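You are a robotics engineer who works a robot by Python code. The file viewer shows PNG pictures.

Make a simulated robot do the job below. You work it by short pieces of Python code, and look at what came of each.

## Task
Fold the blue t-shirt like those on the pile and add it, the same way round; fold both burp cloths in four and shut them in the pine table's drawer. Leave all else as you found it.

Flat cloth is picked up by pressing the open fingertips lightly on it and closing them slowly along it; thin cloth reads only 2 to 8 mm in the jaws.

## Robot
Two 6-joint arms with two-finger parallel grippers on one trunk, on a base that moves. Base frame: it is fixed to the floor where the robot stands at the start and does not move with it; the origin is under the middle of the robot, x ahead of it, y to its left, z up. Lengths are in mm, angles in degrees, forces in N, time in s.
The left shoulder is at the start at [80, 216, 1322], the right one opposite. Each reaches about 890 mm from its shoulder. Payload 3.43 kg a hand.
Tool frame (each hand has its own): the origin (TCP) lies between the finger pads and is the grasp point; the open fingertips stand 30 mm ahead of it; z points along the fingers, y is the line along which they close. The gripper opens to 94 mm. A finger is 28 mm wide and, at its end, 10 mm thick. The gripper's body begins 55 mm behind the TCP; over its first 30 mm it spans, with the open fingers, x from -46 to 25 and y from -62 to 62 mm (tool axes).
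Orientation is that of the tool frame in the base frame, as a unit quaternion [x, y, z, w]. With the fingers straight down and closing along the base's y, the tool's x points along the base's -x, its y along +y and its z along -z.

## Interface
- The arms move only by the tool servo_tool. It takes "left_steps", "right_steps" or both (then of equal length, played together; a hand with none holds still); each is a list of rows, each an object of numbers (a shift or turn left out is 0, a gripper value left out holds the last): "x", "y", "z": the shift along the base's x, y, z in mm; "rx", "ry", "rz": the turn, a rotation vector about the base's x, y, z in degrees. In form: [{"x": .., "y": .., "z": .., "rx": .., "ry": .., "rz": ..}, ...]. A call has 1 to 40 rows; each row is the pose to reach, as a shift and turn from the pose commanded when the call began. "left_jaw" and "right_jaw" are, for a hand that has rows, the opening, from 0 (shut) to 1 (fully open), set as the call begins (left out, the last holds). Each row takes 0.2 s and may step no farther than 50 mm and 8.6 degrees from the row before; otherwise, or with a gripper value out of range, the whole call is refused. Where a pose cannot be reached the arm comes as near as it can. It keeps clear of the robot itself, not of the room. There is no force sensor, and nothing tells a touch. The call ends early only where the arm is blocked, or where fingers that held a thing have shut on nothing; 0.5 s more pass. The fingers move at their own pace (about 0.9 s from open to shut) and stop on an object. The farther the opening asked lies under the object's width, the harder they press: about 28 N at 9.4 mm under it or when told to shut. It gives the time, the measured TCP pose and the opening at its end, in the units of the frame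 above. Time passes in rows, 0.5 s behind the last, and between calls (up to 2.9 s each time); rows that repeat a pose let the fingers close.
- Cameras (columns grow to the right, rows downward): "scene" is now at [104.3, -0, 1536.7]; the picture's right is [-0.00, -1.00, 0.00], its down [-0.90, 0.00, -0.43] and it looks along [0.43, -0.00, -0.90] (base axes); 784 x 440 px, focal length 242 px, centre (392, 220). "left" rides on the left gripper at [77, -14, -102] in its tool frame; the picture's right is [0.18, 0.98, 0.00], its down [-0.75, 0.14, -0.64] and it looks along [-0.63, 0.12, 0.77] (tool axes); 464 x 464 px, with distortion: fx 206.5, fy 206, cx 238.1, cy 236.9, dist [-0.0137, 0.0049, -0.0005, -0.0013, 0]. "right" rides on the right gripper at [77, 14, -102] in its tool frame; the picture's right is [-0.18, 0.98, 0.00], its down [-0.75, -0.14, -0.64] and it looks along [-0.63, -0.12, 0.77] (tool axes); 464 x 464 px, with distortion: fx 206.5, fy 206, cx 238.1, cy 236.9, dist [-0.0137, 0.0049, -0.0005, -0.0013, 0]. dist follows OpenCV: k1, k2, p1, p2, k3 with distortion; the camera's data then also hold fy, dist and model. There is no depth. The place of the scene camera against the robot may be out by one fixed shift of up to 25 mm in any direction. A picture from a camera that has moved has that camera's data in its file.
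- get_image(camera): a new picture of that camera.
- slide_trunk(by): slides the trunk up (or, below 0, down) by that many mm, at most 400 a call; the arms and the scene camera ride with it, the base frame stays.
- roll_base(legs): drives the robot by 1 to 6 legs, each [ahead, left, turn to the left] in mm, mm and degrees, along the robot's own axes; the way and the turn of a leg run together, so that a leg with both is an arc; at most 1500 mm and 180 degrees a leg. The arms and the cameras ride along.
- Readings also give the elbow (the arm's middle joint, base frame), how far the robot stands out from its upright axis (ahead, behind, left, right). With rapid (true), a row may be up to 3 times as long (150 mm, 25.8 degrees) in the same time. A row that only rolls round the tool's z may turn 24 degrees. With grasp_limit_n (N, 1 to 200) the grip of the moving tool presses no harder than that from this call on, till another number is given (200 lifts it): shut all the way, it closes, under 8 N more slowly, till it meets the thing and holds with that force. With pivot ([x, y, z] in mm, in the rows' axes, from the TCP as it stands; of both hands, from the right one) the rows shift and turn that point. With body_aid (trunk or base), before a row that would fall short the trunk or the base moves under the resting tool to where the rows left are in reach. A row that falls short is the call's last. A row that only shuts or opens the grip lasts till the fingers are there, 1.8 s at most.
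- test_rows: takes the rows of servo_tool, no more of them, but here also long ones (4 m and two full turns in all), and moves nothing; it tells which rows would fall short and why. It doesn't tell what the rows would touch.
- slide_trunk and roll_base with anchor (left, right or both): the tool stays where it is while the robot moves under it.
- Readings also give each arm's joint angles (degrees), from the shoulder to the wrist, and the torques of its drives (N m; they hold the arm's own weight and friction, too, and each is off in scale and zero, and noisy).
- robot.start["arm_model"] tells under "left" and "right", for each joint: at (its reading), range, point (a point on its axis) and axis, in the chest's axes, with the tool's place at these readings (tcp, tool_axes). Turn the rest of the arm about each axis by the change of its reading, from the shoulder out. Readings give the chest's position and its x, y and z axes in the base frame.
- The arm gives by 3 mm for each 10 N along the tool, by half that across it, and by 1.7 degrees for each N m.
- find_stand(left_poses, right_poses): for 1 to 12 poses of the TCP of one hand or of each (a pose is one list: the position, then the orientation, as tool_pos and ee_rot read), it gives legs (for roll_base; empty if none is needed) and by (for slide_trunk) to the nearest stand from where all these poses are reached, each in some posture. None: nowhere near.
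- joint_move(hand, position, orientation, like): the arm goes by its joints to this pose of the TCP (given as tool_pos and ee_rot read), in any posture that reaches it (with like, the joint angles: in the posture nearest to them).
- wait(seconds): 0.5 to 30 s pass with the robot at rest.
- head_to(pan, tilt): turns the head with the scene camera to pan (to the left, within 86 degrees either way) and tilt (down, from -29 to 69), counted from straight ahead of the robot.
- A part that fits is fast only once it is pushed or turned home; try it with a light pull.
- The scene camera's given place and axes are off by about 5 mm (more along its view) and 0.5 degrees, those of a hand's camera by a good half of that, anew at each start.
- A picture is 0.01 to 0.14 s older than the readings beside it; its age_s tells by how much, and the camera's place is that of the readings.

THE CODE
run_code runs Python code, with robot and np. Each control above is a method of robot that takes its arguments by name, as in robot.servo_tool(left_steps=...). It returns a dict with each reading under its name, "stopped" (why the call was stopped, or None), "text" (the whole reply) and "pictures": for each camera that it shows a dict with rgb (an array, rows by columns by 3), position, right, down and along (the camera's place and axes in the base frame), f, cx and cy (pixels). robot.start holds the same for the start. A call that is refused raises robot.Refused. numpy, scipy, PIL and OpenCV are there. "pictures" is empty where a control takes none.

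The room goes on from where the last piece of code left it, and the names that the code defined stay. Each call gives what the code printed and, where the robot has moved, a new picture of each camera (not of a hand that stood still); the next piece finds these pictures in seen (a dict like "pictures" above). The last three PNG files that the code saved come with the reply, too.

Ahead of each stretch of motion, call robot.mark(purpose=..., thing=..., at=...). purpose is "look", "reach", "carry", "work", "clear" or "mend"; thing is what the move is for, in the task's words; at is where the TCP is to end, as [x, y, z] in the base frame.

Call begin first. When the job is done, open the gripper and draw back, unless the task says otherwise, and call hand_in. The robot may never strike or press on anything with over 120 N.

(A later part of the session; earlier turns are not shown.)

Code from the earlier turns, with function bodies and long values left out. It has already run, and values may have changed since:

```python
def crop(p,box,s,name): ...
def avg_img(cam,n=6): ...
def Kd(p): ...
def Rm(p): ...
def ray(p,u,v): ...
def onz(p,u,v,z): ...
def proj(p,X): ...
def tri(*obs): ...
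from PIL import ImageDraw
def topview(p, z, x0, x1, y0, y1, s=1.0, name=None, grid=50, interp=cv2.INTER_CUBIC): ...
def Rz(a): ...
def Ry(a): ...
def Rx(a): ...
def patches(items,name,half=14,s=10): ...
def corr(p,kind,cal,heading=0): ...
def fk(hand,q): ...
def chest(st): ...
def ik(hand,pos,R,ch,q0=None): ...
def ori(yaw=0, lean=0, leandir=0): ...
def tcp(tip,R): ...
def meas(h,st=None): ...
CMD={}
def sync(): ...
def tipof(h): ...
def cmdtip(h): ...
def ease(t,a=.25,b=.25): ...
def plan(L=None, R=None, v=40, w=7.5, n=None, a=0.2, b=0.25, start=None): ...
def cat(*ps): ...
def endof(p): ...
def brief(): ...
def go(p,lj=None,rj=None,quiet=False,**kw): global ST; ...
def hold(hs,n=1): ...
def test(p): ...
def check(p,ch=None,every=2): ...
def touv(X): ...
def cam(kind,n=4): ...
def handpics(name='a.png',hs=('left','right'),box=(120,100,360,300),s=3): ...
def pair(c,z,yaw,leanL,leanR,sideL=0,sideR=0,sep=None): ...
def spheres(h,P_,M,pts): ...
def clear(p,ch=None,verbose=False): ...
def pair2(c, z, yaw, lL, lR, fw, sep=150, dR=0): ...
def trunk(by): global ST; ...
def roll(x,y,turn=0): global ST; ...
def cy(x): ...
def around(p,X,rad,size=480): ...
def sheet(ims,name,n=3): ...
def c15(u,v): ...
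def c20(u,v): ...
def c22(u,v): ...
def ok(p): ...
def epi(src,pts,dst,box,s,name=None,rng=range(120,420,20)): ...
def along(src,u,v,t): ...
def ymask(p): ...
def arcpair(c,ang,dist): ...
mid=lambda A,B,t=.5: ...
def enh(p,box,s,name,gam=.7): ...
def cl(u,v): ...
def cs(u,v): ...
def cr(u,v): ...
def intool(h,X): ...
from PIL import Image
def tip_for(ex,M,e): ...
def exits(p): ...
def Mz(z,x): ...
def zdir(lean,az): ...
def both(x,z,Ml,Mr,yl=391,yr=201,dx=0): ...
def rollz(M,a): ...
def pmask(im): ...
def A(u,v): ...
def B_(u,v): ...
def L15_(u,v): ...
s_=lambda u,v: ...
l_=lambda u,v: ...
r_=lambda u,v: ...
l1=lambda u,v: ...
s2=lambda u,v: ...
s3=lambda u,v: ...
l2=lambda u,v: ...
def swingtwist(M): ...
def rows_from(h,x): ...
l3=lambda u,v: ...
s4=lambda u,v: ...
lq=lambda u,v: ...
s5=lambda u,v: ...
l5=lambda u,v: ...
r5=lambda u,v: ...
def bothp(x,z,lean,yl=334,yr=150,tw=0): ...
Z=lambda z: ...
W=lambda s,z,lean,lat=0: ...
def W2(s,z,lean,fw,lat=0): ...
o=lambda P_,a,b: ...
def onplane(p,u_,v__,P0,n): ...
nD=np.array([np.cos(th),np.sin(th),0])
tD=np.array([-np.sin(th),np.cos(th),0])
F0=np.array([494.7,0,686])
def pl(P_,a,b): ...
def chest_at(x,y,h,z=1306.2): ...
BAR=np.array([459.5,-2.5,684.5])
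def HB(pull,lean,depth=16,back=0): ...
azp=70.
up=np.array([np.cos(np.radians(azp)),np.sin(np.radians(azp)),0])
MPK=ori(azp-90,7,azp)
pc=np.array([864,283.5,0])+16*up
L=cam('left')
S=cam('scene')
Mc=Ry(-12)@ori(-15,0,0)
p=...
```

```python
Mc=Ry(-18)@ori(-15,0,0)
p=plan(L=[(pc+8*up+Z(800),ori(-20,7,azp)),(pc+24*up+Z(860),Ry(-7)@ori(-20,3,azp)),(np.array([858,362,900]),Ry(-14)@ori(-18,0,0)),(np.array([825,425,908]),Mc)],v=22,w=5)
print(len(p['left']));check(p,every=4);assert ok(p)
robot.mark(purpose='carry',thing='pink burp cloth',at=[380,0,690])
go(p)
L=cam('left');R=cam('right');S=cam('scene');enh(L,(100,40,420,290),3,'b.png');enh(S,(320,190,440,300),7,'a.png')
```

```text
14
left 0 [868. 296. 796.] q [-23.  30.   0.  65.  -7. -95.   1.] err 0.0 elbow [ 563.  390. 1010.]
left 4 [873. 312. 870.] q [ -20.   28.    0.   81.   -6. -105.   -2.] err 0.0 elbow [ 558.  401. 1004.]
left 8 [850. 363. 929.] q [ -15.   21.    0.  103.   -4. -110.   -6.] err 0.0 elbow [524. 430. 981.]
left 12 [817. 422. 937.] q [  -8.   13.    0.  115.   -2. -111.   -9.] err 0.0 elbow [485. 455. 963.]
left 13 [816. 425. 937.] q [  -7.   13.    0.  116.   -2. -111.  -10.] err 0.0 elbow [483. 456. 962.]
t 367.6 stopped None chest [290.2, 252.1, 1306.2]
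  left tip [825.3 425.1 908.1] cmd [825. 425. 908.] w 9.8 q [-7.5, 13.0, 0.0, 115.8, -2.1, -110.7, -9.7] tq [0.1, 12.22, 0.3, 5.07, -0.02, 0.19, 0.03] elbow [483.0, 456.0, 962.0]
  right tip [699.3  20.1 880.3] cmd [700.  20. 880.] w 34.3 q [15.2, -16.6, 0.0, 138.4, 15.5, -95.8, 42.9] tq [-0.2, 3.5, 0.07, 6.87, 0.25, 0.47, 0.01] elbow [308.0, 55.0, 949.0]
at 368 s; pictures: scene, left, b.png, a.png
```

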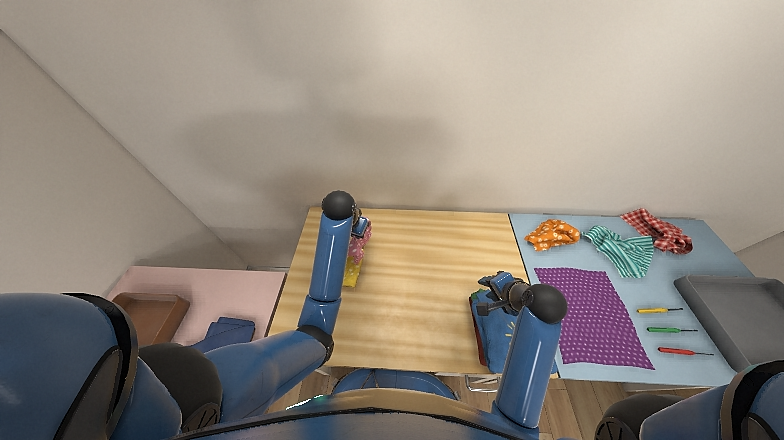

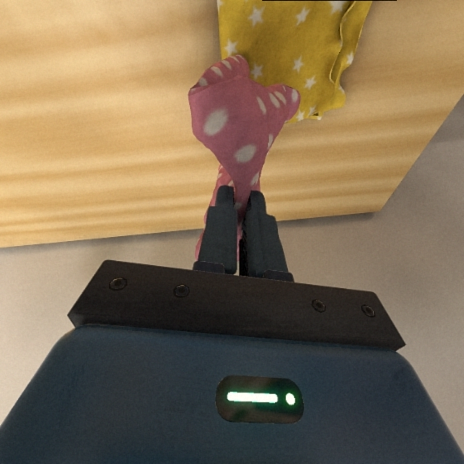

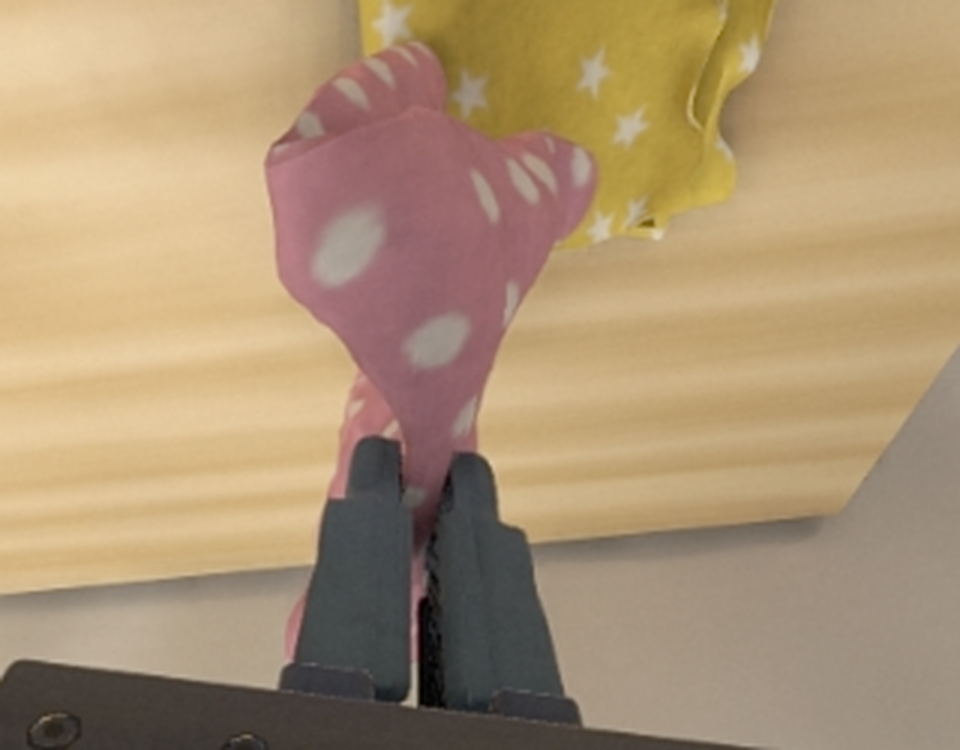

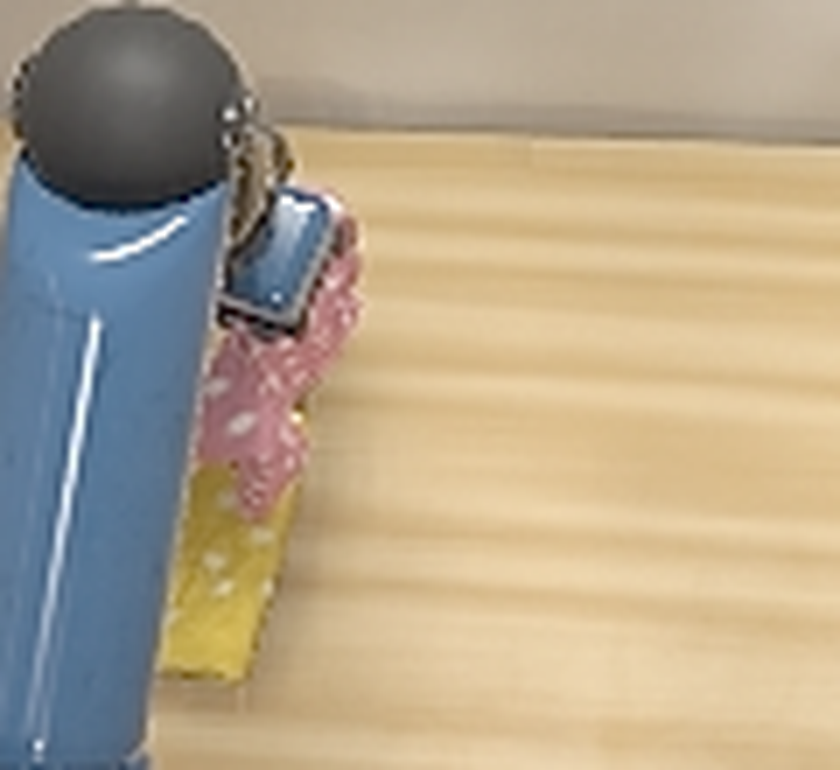

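```python
robot.mark(purpose='reach',thing="pine table's drawer handle",at=[448,-3,696])
ST=robot.roll_base(legs=[[-259,-50,-23]]);sync();brief();print(ST['robot x, y, heading'],ST['stands out'])
L=cam('left');R=cam('right');S=cam('scene');enh(S,(300,200,620,400),3,'a.png')
```

```text
t 370.7 stopped None chest [28.0, 249.9, 1306.2]
  left tip [587.3 199.6 907.6] cmd [587.3 199.6 907.6] w 9.0 q [-7.5, 13.1, 0.0, 115.7, -2.2, -111.1, -9.7] tq [0.5, 12.32, 0.66, 5.1, -0.05, 0.28, -0.01] elbow [285.0, 362.0, 962.0]
  right tip [ 313.3 -123.7  880. ] cmd [ 313.3 -123.7  880. ] w 34.3 q [15.2, -16.6, 0.0, 138.4, 15.5, -95.8, 42.9] tq [-0.15, 3.62, 0.07, 6.86, 0.29, 0.42, 0.03] elbow [-34.0, 61.0, 948.0]
[29.2, 248.3, -22.1] [560.0, 360.0, 360.0, 360.0]
at 371 s; pictures: scene, right, left, a.png
```

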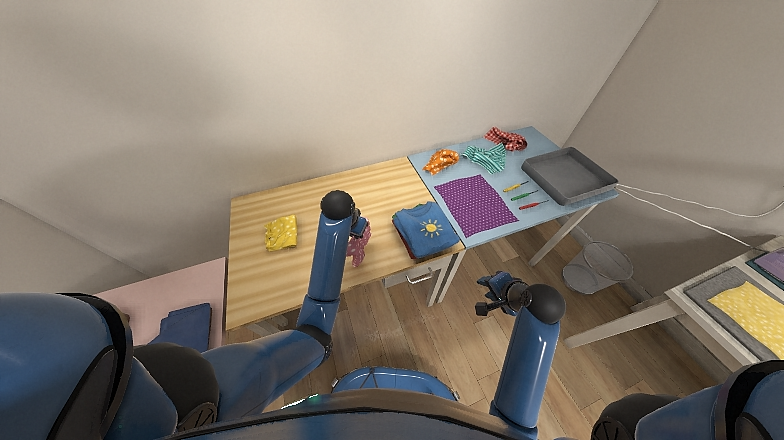

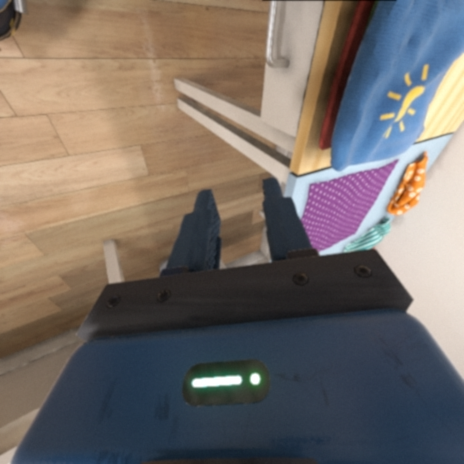

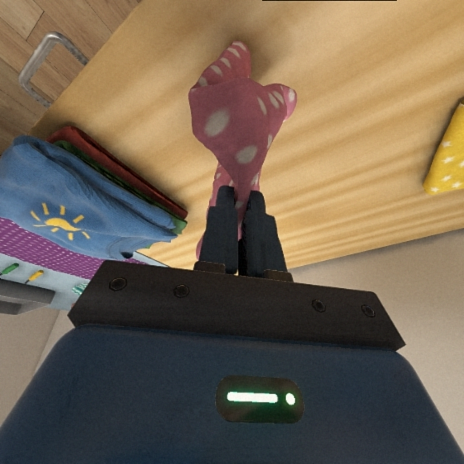

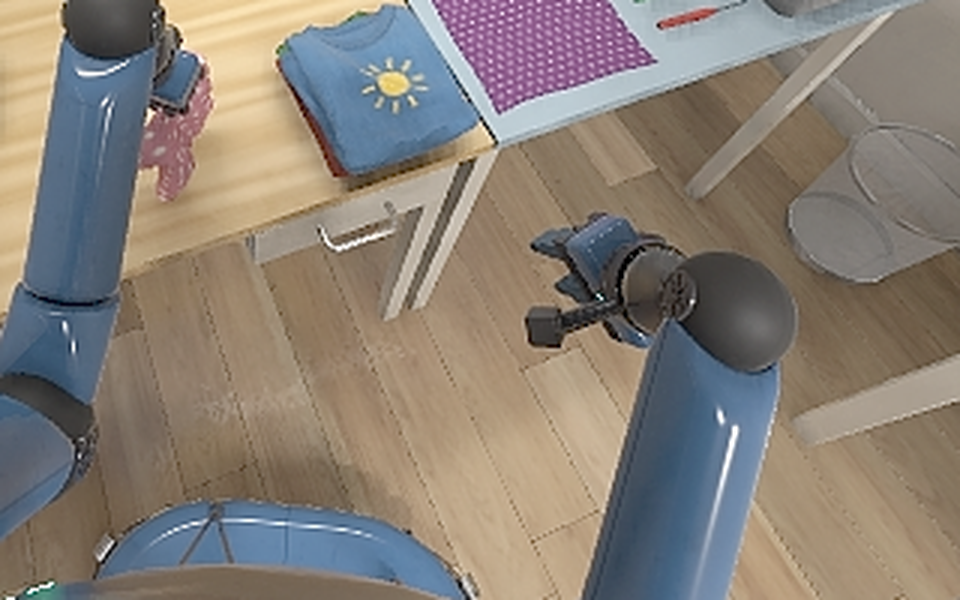

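```python
Sd0,Ld0,Rd0=S,L,R
def marks(P_,Xs,box,s,name):
    I=Image.fromarray(P_['rgb']).crop(box).resize(((box[2]-box[0])*s,(box[3]-box[1])*s),Image.BICUBIC);D=ImageDraw.Draw(I)
    for X in Xs:
        a,b=proj(P_,np.array(X,float)).ravel();a=(a-box[0]+.5)*s;b=(b-box[1]+.5)*s;D.ellipse([a-3,b-3,a+3,b+3],outline=(255,0,0))
    if name: I.save(name)
    return I
HP=[(499,-48.4,685),(490.5,48.3,687)]+[BAR+k*tD for k in(-40,-20,0,20,40)]
marks(L,HP,(0,10,120,130),7,'a.png');marks(R,HP,(220,0,340,120),7,'b.png');marks(S,HP,(385,250,455,300),12,'c.png')
```

```text
at 371 s; pictures: a.png, b.png, c.png
```

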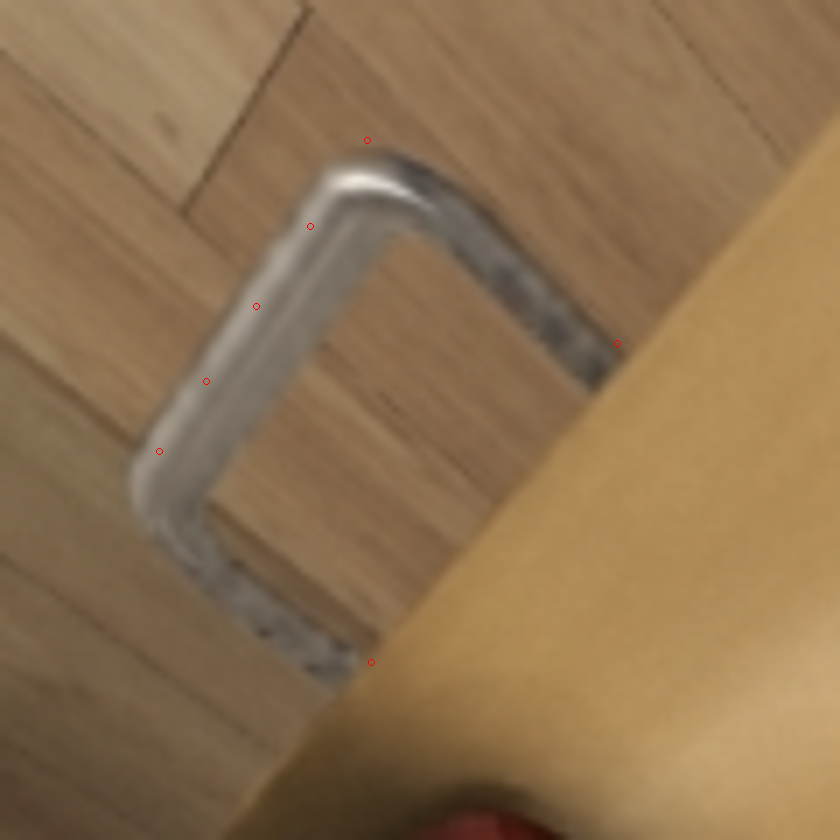

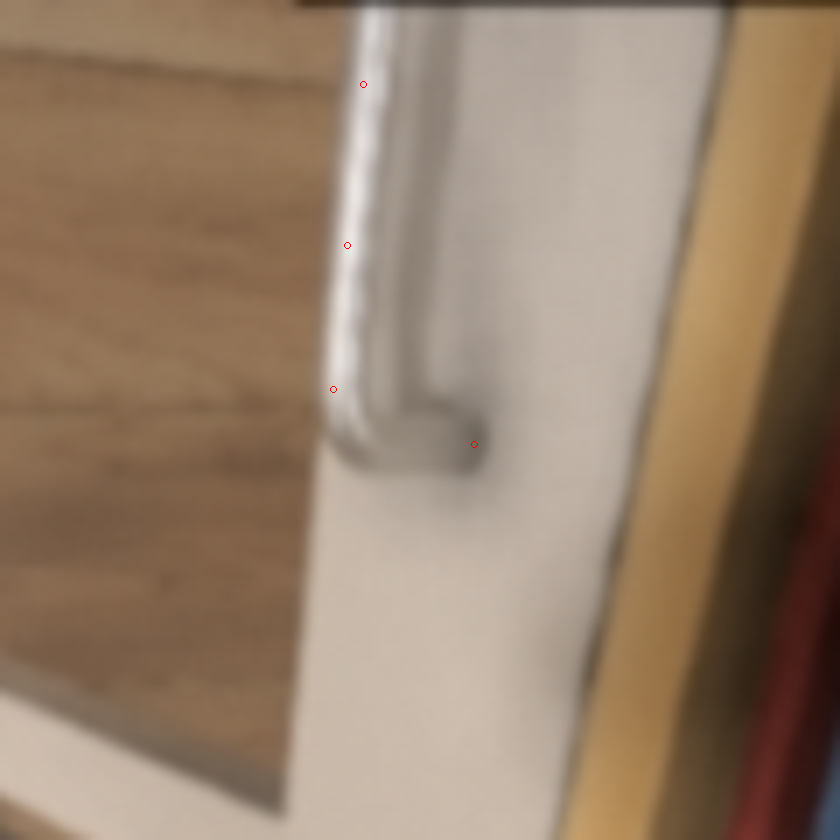

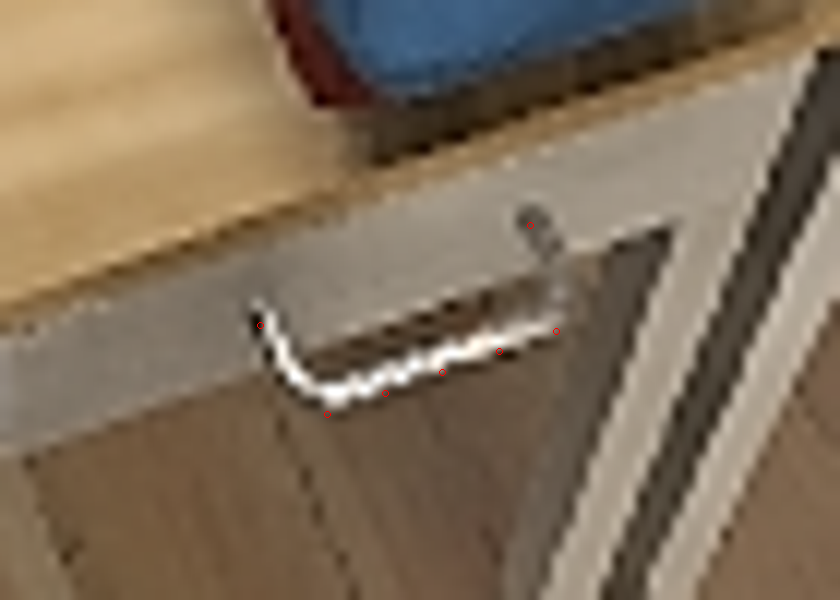

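```python
def sect(P_,a,b):
    # the line in the (n,z) section of the bar: ray projected along the bar
    o_,r=ray(P_,a,b);return np.array([(o_-BAR)@nD,o_[2]-BAR[2]]),np.array([r@nD,r[2]])/np.hypot(r@nD,r[2]),(o_-BAR)@tD+r@tD*np.linalg.norm(o_-BAR)
def off(P_,a,b):
    o2,r2,t=sect(P_,a,b);n=np.array([-r2[1],r2[0]]);return n,o2@n,t
res={}
for nm,P_,box,pts in(('L',L,(0,10),[(238,300),(318,352)]),('R',R,(220,0),[(338,245),(438,250)])):
    r=[off(P_,box[0]+a/7-.5,box[1]+b/7-.5) for a,b in pts];print(nm,[(np.round(n,2).tolist(),round(c,1),round(t)) for n,c,t in r]);res[nm]=((r[0][0]+r[1][0])/2,(r[0][1]+r[1][1])/2)
c=np.linalg.solve(np.array([res['L'][0],res['R'][0]]),[res['L'][1],res['R'][1]]);print(c)
print(tri((L,190/7-.5,10+545/7-.5),(R,220+365/7-.5,440/7-.5)))
```

```text
L [([0.99, -0.13], np.float64(-1.9), -1), ([0.99, -0.1], np.float64(8.1), 1)]
R [([0.82, 0.58], np.float64(-1.8), -20), ([0.79, 0.62], np.float64(16.5), -20)]
[3.9 7.1]
(array([470.8, -50.5, 687.8]), [2.0, 2.0])
at 371 s; pictures: none, as the robot has not moved
```

```python
BAR=np.array([462.7,-5,685.5])
def HB(pull,lean,depth=15,back=0):
    M=ori(-86.4,lean,3.6);return (BAR-pull*nD+(depth-back)*M[:,2],M)
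p=plan(R=[(np.array([360,-45,805.]),ori(-82,38,1)),HB(0,42,back=85),HB(0,42,back=40)],v=35,w=6)
print(len(p['right']));assert ok(p);check(p,every=3)
pp=dict(p);pp['left']=[CMD['left']]*len(p['right']);clear(pp)
go(p,rj=29)
R=cam('right');L=cam('left')
HP=[(499,-50,686),(491,45,686)]+[BAR+k*tD for k in(-40,-20,0,20,40)]
marks(R,HP,(130,60,370,280),4,'b.png');marks(L,HP,(0,0,140,140),6,'a.png')
```

```text
10
right 0 [ 301. -116.  901.] q [ 14. -18.   0. 138.  16. -94.  44.] err 0.0 elbow [-39.  64. 950.]
right 3 [334. -55. 841.] q [ -0. -24.   0. 129.  14. -71.  59.] err 0.0 elbow [-83.  61. 960.]
right 6 [388. -11. 770.] q [-13. -19.   0. 111.  11. -51.  73.] err 0.0 elbow [-62.  34. 952.]
right 9 [426.  -7. 726.] q [-14. -12.   0.  97.  11. -44.  74.] err 0.0 elbow [-21.  26. 944.]
arm gap [291, 273, 251, 234, 222, 212, 209, 216, 222, 223]
over table [215, 215, 215, 215, 215, 215, 215, 215, 215, 215]
t 373.5 stopped None chest [27.2, 250.1, 1306.2]
  left tip [586.9 199.7 908. ] cmd [587.3 199.6 907.6] w 9.0 q [-7.5, 13.1, 0.0, 115.7, -2.2, -111.1, -9.7] tq [1.08, 11.92, 0.93, 5.61, -0.05, 0.36, -0.03] elbow [285.0, 362.0, 962.0]
  right tip [445.7  -6.1 704.3] cmd [446.   -6.1 704.1] w 29.2 q [-14.2, -12.4, 0.0, 97.3, 11.3, -44.1, 73.2] tq [-0.3, 5.19, 0.08, 7.67, 0.19, 0.6, -0.02] elbow [-21.0, 26.0, 945.0]
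at 374 s; pictures: scene, right, b.png, a.png
```

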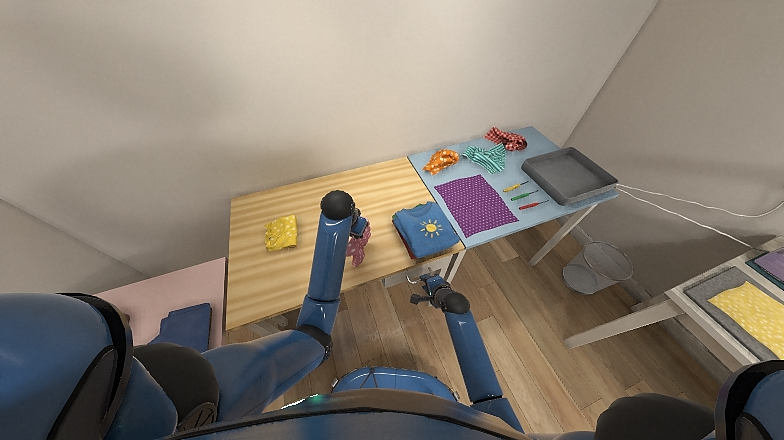

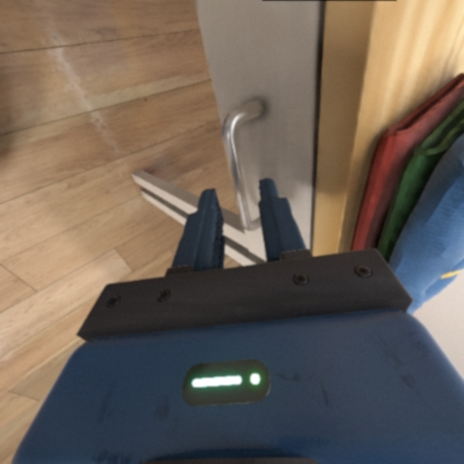

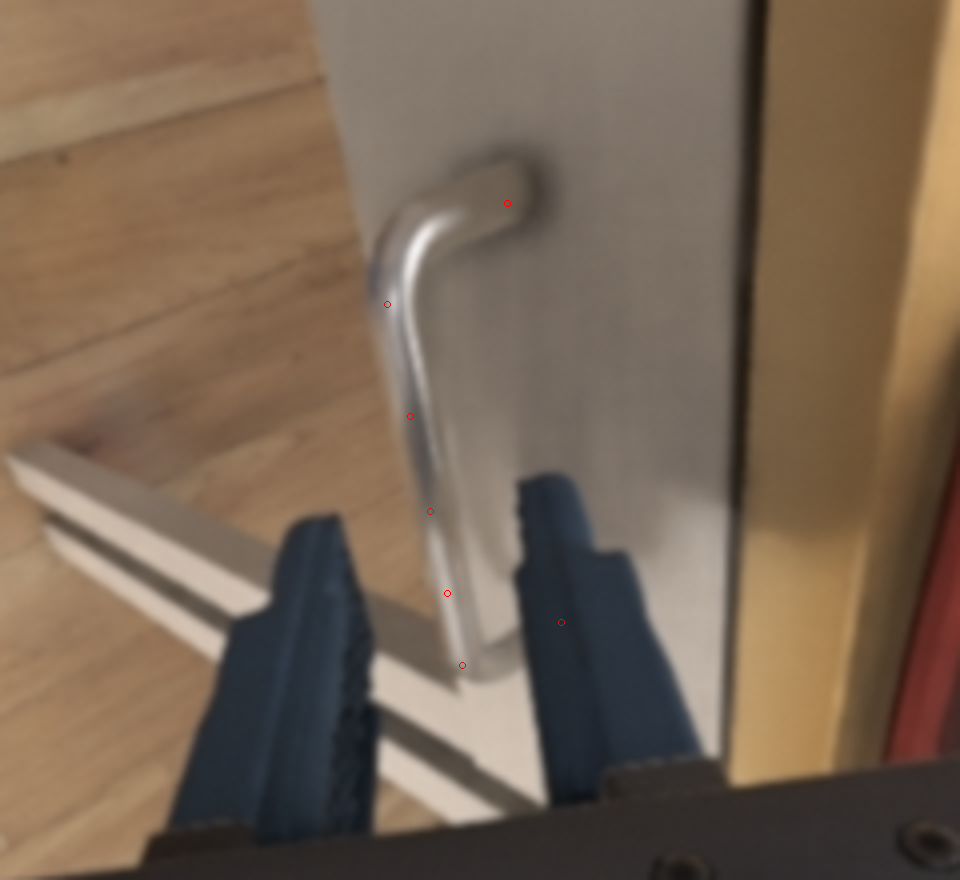

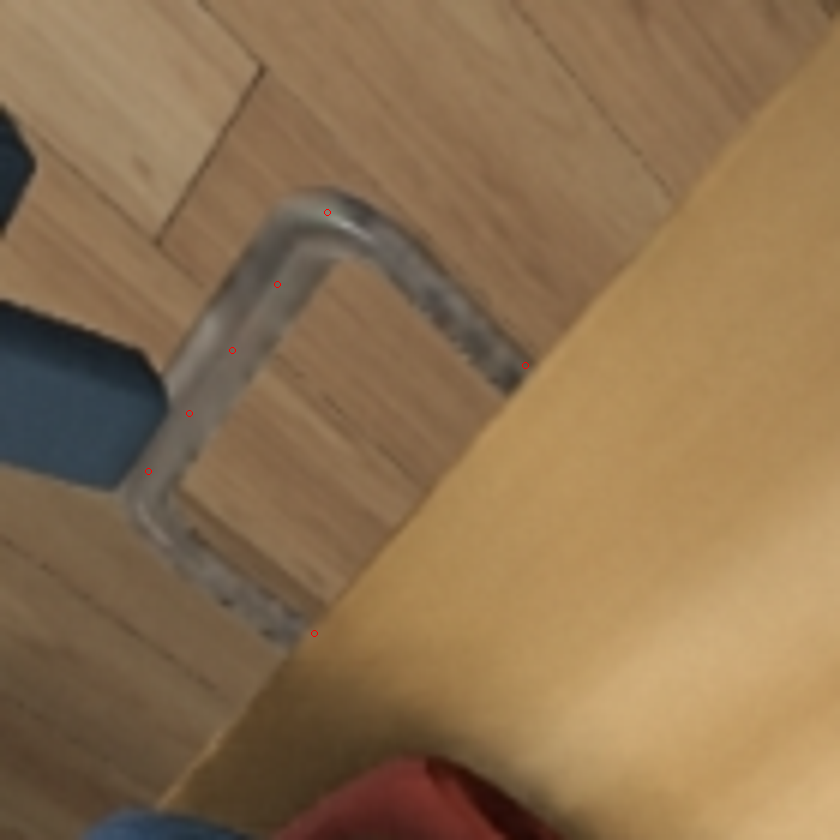

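```python
BAR=np.array([463.2,-4,686.5])
p=plan(R=[HB(0,42,depth=16)],v=12,a=.15,b=.4)
go(p,quiet=True)
print(tipof('right'),cmdtip('right')[0])
if np.linalg.norm(tipof('right')-cmdtip('right')[0])<3:
    go(hold(['right'],3),rj=0,grasp_limit_n=200)
R=cam('right');marks(R,[],(130,60,370,280),4,'b.png')
```

```text
[473.5  -3.  674.4] [473.9  -3.3 674.6]
t 376.4 stopped None chest [27.0, 249.9, 1306.2]
  left tip [586.7 199.6 908.2] cmd [587.3 199.6 907.6] w 9.0 q [-7.5, 13.1, 0.0, 115.7, -2.2, -111.1, -9.7] tq [0.47, 12.37, 0.48, 5.69, -0.08, 0.33, -0.01] elbow [285.0, 362.0, 962.0]
  right tip [472.7  -3.  673.8] cmd [473.9  -3.3 674.6] w 9.8 q [-15.5, -7.0, 0.0, 86.8, 11.1, -39.0, 73.3] tq [-0.06, 10.68, 0.13, 9.31, 0.52, 1.35, 0.2] elbow [12.0, 21.0, 942.0]
at 376 s; pictures: scene, right, b.png
```

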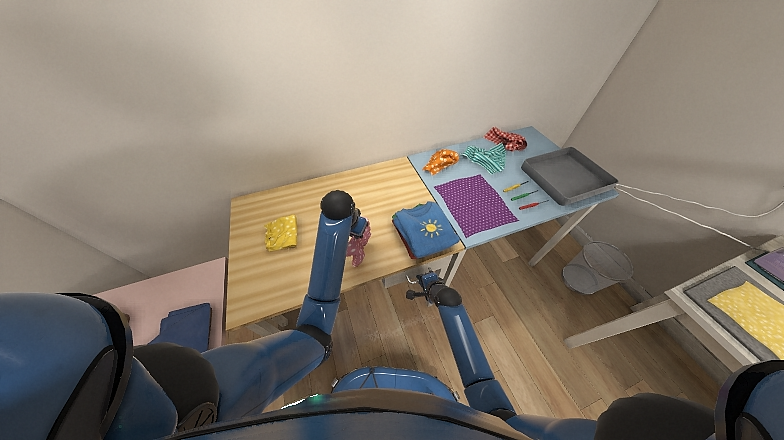

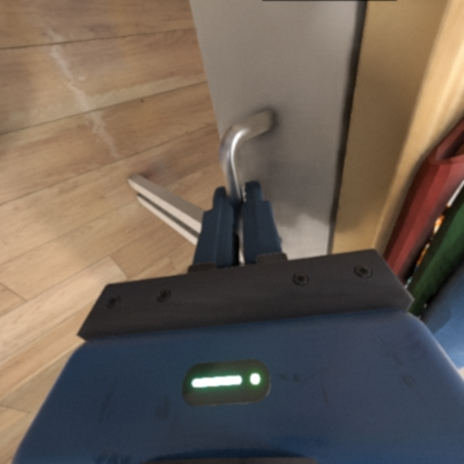

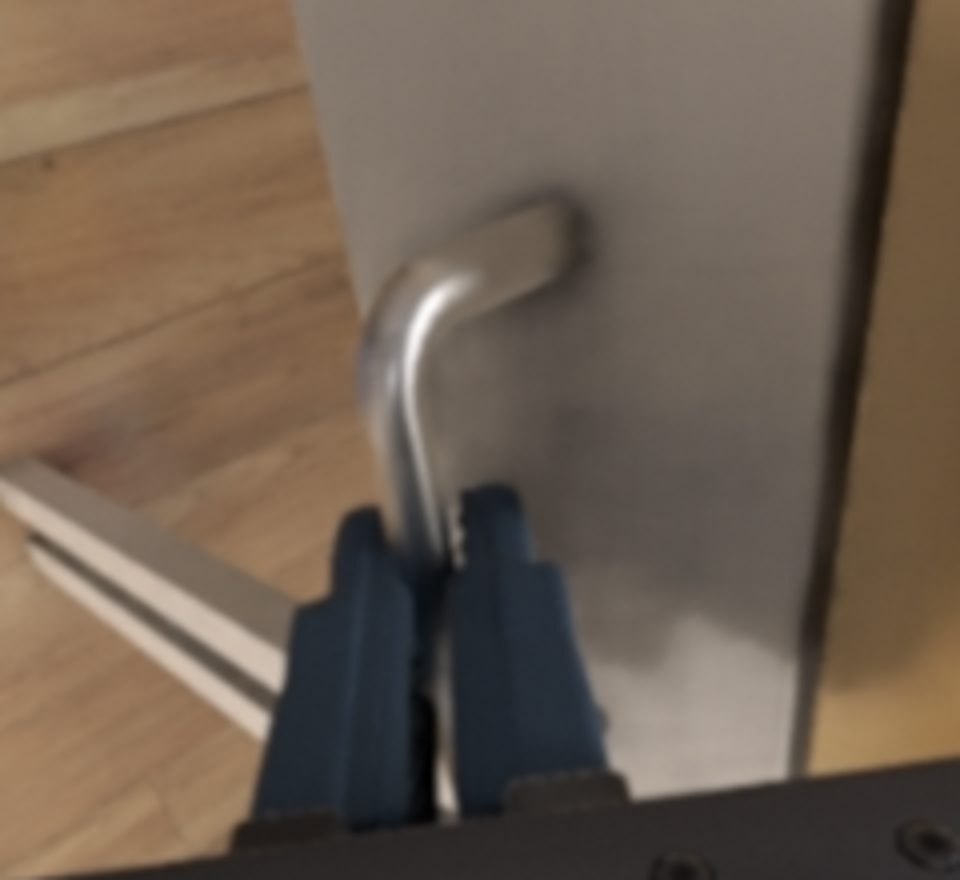

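```python
BAR=np.array([462.3,-4,685.7])
HG=lambda pull,lean:HB(pull,lean,depth=16)
robot.mark(purpose='work',thing="pine table's drawer",at=[float(x) for x in tcp(*HG(250,18))])
p=plan(R=[HG(30,42),HG(130,33)],v=16,w=4,a=.35,b=.2)
print(len(p['right']));assert ok(p)
go(p)
R=cam('right');L=cam('left');S=cam('scene');enh(S,(350,230,480,340),7,'a.png')
```

```text
12
t 379.1 stopped None chest [28.8, 250.4, 1306.2]
  left tip [587.8 199.9 907.3] cmd [587.3 199.6 907.6] w 9.0 q [-7.5, 13.1, 0.0, 115.7, -2.2, -111.1, -9.7] tq [0.41, 12.24, 0.65, 5.42, -0.05, 0.33, -0.01] elbow [285.0, 362.0, 962.0]
  right tip [347.1 -10.9 673. ] cmd [341.3 -11.6 672.3] w 9.8 q [-10.8, -23.0, 0.0, 103.4, 10.9, -47.9, 69.7] tq [1.09, -3.28, 0.2, 6.32, -0.3, -0.81, 0.28] elbow [-86.0, 41.0, 958.0]
at 379 s; pictures: scene, right, a.png
```

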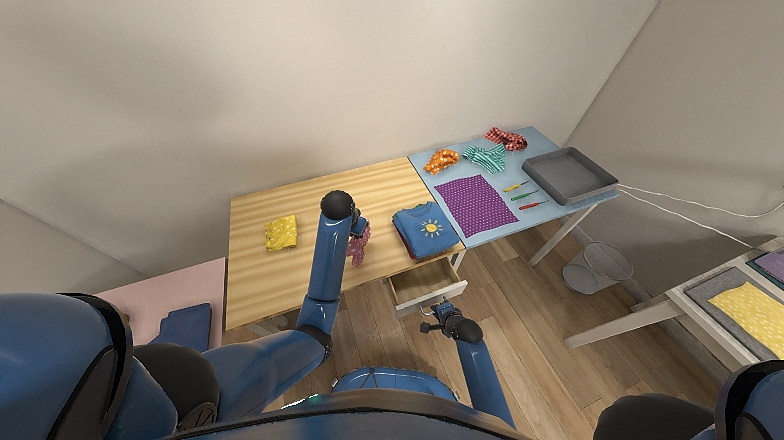

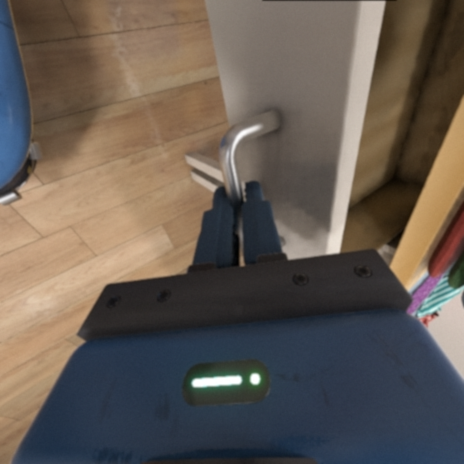

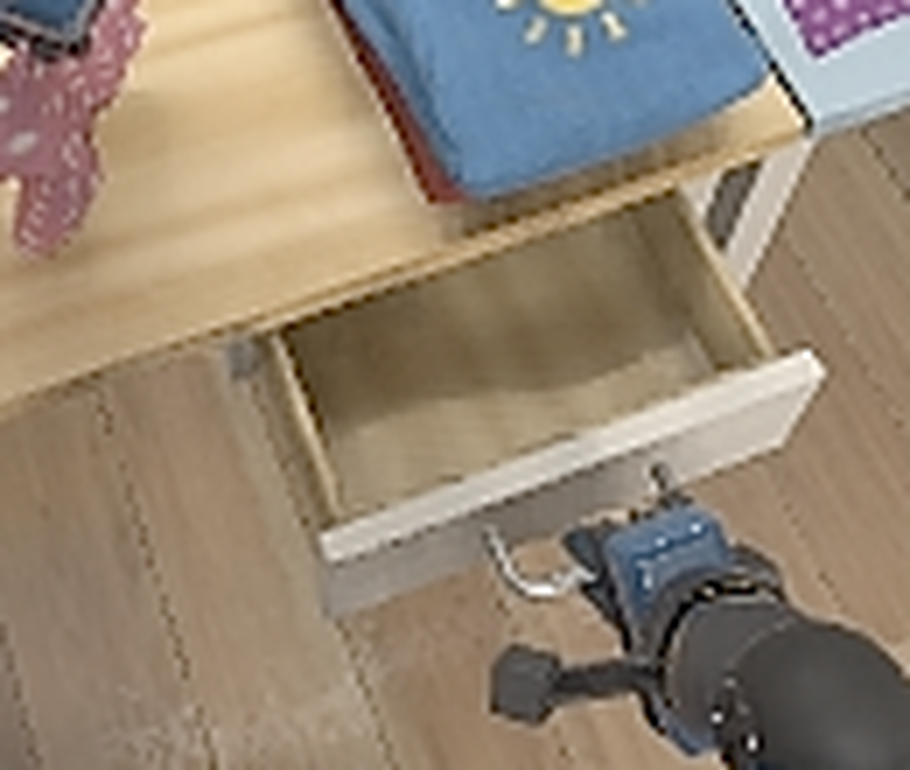

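```python
Sd1,Ld1,Rd1=S,L,R
enh(R,(300,0,464,300),4,'b.png',gam=.5)
enh(L,(0,0,200,200),5,'c.png',gam=.7)
topview(S,728,300,560,-200,200,s=2.5,name='a.png',grid=50)
```

```text
at 379 s; pictures: b.png, c.png, a.png
```

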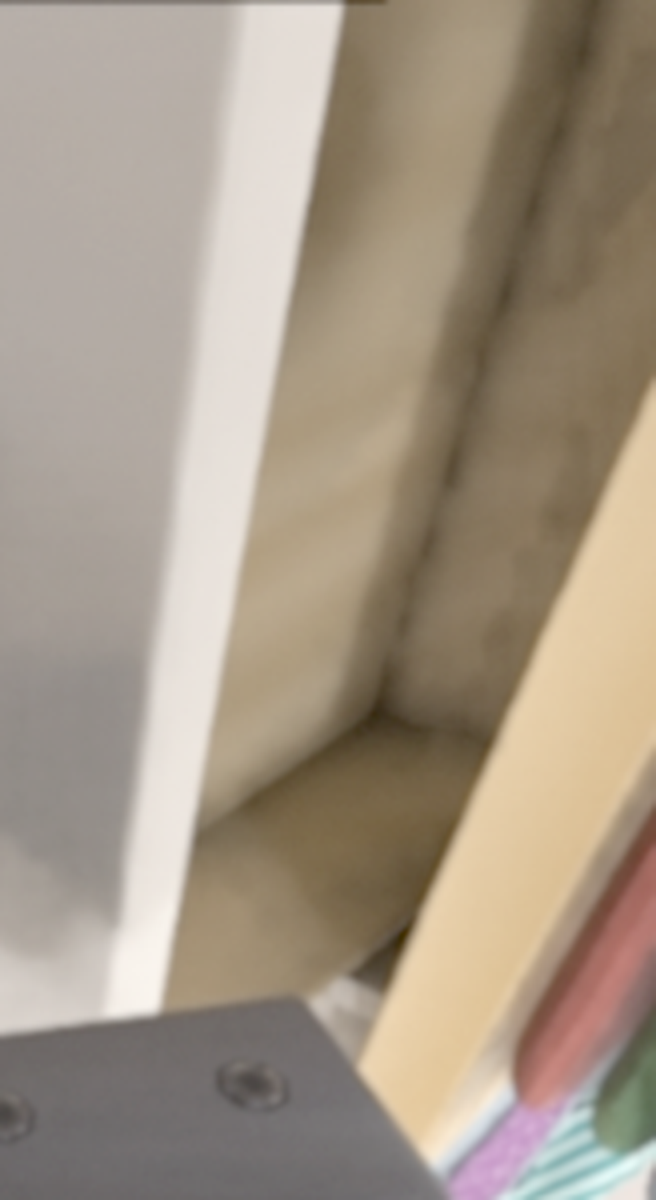

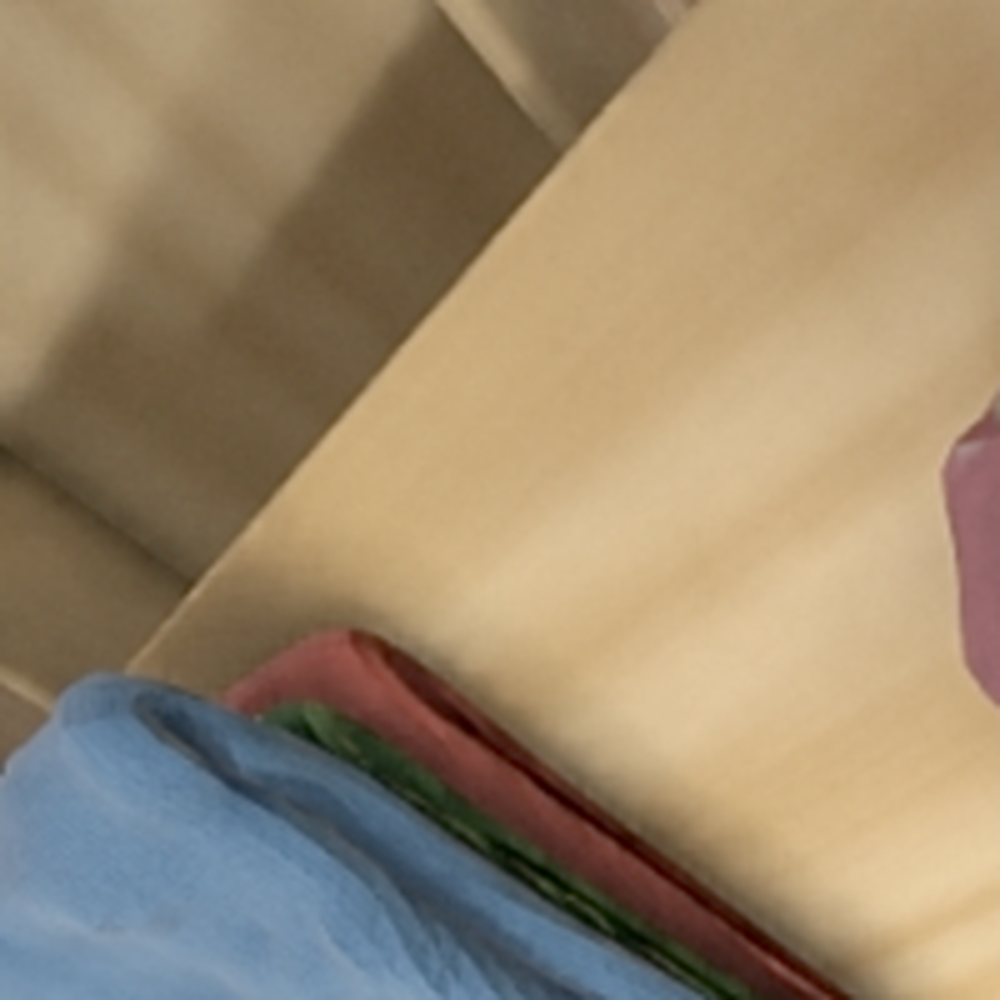

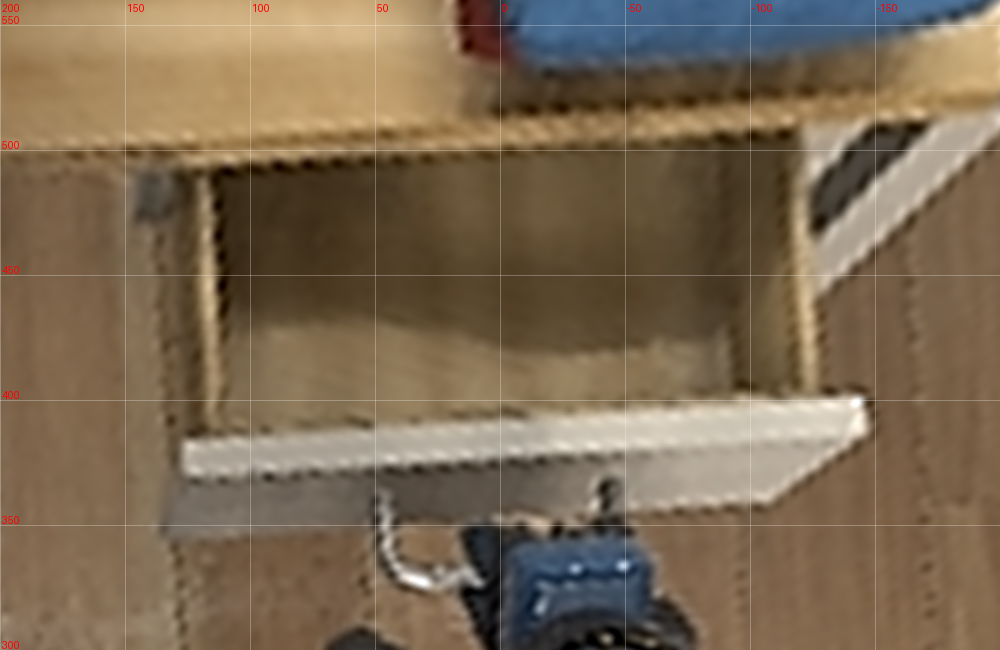

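```python
def sec2(P_,a,b):
    o_,r=ray(P_,a,b);o2=np.array([(o_-F0)@tD,o_[2]]);r2=np.array([r@tD,r[2]]);n=np.array([-r2[1],r2[0]]);n/=np.linalg.norm(n);return n,o2@n
def isect(*ob):
    A=np.array([sec2(*x)[0] for x in ob]);b=np.array([sec2(*x)[1] for x in ob]);c=np.linalg.lstsq(A,b,rcond=None)[0];return np.round(c,1),np.round(A@c-b,1)
Rc=lambda a,b:(R,300+a/4-.5,b/4-.5);Lc=lambda a,b:(L,a/5-.5,b/5-.5)
print('floor/right wall (t,z)',isect(Rc(200,832),Rc(375,712),Lc(10,447),Lc(190,582)))
print('right rim inner',isect(Rc(345,975),Rc(405,925),Lc(20,672),Lc(50,697)))
c,_=isect(Rc(200,832),Rc(375,712),Lc(10,447),Lc(190,582))
X=onz(*Rc(380,708),c[1]);print('rear corner',np.round(X),'n',(X-F0)@nD,'t',(X-F0)@tD)
X=onz(*Rc(595,5),c[1]);print('rear edge',np.round(X),'n',(X-F0)@nD,'t',(X-F0)@tD)
for z in(715,720,725,730):
    print(z,[round((onz(*Lc(a,b),z)-F0)@tD,1) for a,b in((437,3),(562,152),(470,3),(580,132))],[round((onz(*Lc(a,b),z)-F0)@tD,1) for a,b in((20,672),(5,682))])
for a,b in((345,3),(165,1005),(243,3),(108,1010)):
    X=onz(*Rc(a,b),735);print('front top',np.round(X),round((X-F0)@nD,1))
```

```text
floor/right wall (t,z) (array([-160.2,  611.6]), array([ 0.8, -0.8, -0.8,  0.9]))
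right rim inner (array([-129.1,  714.1]), array([-0. ,  0. , -0.9,  0.9]))
rear corner [ 763. -142.  612.] n 258.65055668550724 t -158.43388612192223
rear edge [736. 104. 612.] n 247.49778198615712 t 88.42447087427749
715 [np.float64(110.2), np.float64(110.9), np.float64(115.4), np.float64(116.7)] [np.float64(-126.6), np.float64(-134.3)]
720 [np.float64(112.5), np.float64(113.2), np.float64(117.7), np.float64(119.0)] [np.float64(-120.2), np.float64(-127.8)]
725 [np.float64(114.9), np.float64(115.5), np.float64(119.9), np.float64(121.2)] [np.float64(-113.9), np.float64(-121.3)]
730 [np.float64(117.2), np.float64(117.9), np.float64(122.2), np.float64(123.4)] [np.float64(-107.5), np.float64(-114.8)]
front top [377.  74. 735.] -112.4
front top [387. -39. 735.] -110.3
front top [364.  74. 735.] -125.7
front top [370. -30. 735.] -126.0
at 379 s; pictures: none, as the robot has not moved
```

```python
for tw in(-120.5,-124):
    Pw=F0+tw*tD
    for nm,ob in(('R floor',Rc(200,832)),('R corner',Rc(380,708)),('L floor',Lc(10,447)),('L floor',Lc(190,582)),('R rim',Rc(345,975)),('R rim',Rc(405,925))):
        X=onplane(*ob,Pw,tD);print(tw,nm,np.round(X),'n',round((X-F0)@nD))
for z in(640,645,650):
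    X=onz(*Rc(595,5),z);X2=onz(*Rc(380,708),z);print(z,round((X-F0)@nD),round((X2-F0)@nD),round((X2-F0)@tD))
```

```text
-120.5 R floor [ 558. -117.  643.] n 56
-120.5 R corner [ 685. -109.  641.] n 183
-120.5 L floor [ 455. -123.  649.] n -47
-120.5 L floor [ 499. -120.  651.] n -3
-120.5 R rim [ 519. -119.  717.] n 17
-120.5 R rim [ 552. -117.  717.] n 50
-124 R floor [ 563. -120.  640.] n 61
-124 R corner [ 692. -112.  638.] n 190
-124 L floor [ 455. -127.  646.] n -48
-124 L floor [ 499. -124.  648.] n -3
-124 R rim [ 524. -122.  716.] n 21
-124 R rim [ 557. -120.  716.] n 55
640 175 184 -121
645 162 171 -115
650 149 158 -108
at 379 s; pictures: none, as the robot has not moved
```

```python
p=plan(R=[HG(205,24)],v=14,w=4,a=.25,b=.4)
print(len(p['right']));assert ok(p)
go(p)
print('lag',np.round(tipof('right')-cmdtip('right')[0],1))
R=cam('right');L=cam('left');S=cam('scene');topview(S,720,200,560,-200,200,s=2.3,name='a.png',grid=50)
```

```text
9
t 381.2 stopped None chest [28.6, 250.7, 1306.2]
  left tip [587.7 200.2 907.4] cmd [587.3 199.6 907.6] w 9.0 q [-7.5, 13.1, 0.0, 115.7, -2.2, -111.1, -9.7] tq [0.56, 11.97, 0.64, 5.55, -0.09, 0.43, -0.04] elbow [285.0, 362.0, 962.0]
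  right tip [270.3 -15.8 672.6] cmd [264.2 -16.5 671.1] w 9.8 q [-6.6, -30.3, 0.0, 110.8, 9.2, -57.0, 67.1] tq [2.71, -5.14, 0.12, 4.99, -1.31, -1.1, 0.39] elbow [-126.0, 61.0, 975.0]
lag [6.1 0.7 1.5]
at 381 s; pictures: scene, right, a.png
```

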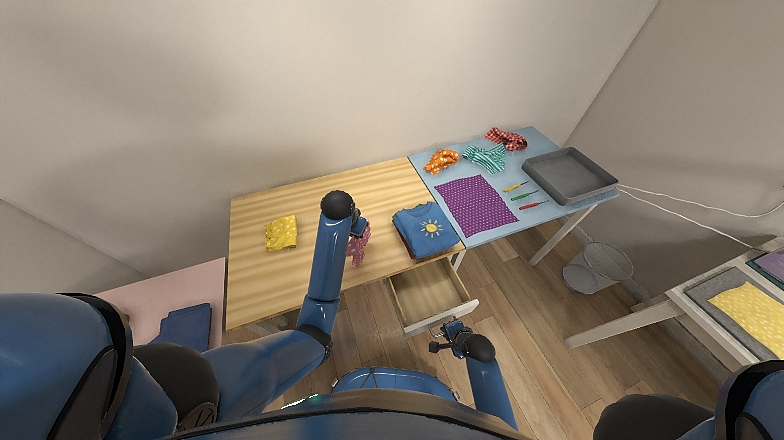

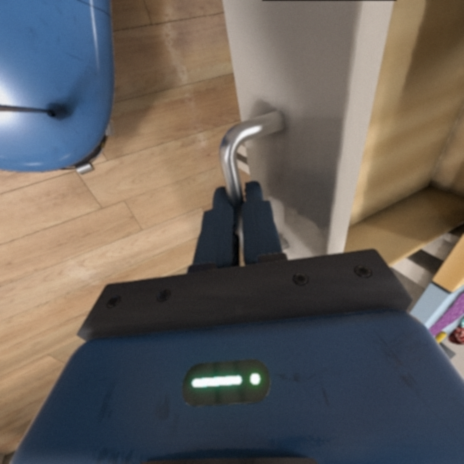

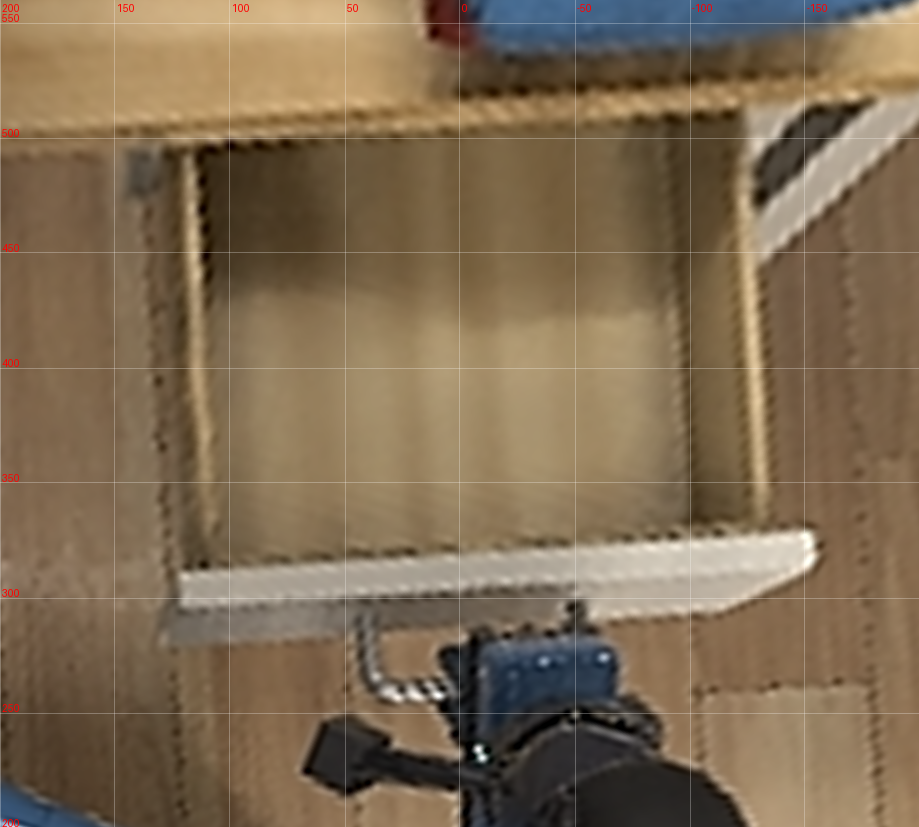

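```python
p=plan(R=[HG(222,22)],v=7,w=4,a=.25,b=.4)
assert ok(p)
go(p)
print('lag',np.round(tipof('right')-cmdtip('right')[0],1))
R=cam('right');L=cam('left');S=cam('scene');topview(S,720,200,560,-200,200,s=2.3,name='a.png',grid=50)
enh(S,(330,200,400,290),9,'b.png');enh(L,(120,20,360,280),3.5,'c.png')
```

```text
t 382.6 stopped None chest [28.5, 250.5, 1306.2]
  left tip [587.7 200.1 907.5] cmd [587.3 199.6 907.6] w 9.0 q [-7.5, 13.1, 0.0, 115.7, -2.2, -111.1, -9.7] tq [0.79, 11.67, 0.35, 5.65, -0.01, 0.27, 0.04] elbow [285.0, 362.0, 962.0]
  right tip [252.5 -16.8 672.6] cmd [246.7 -17.6 670.9] w 9.8 q [-5.2, -32.0, 0.0, 112.2, 9.0, -58.8, 65.9] tq [1.73, -6.98, 0.18, 5.08, -1.17, -1.21, 0.3] elbow [-134.0, 67.0, 979.0]
lag [5.8 0.8 1.7]
at 383 s; pictures: scene, right, a.png, b.png, c.png
```

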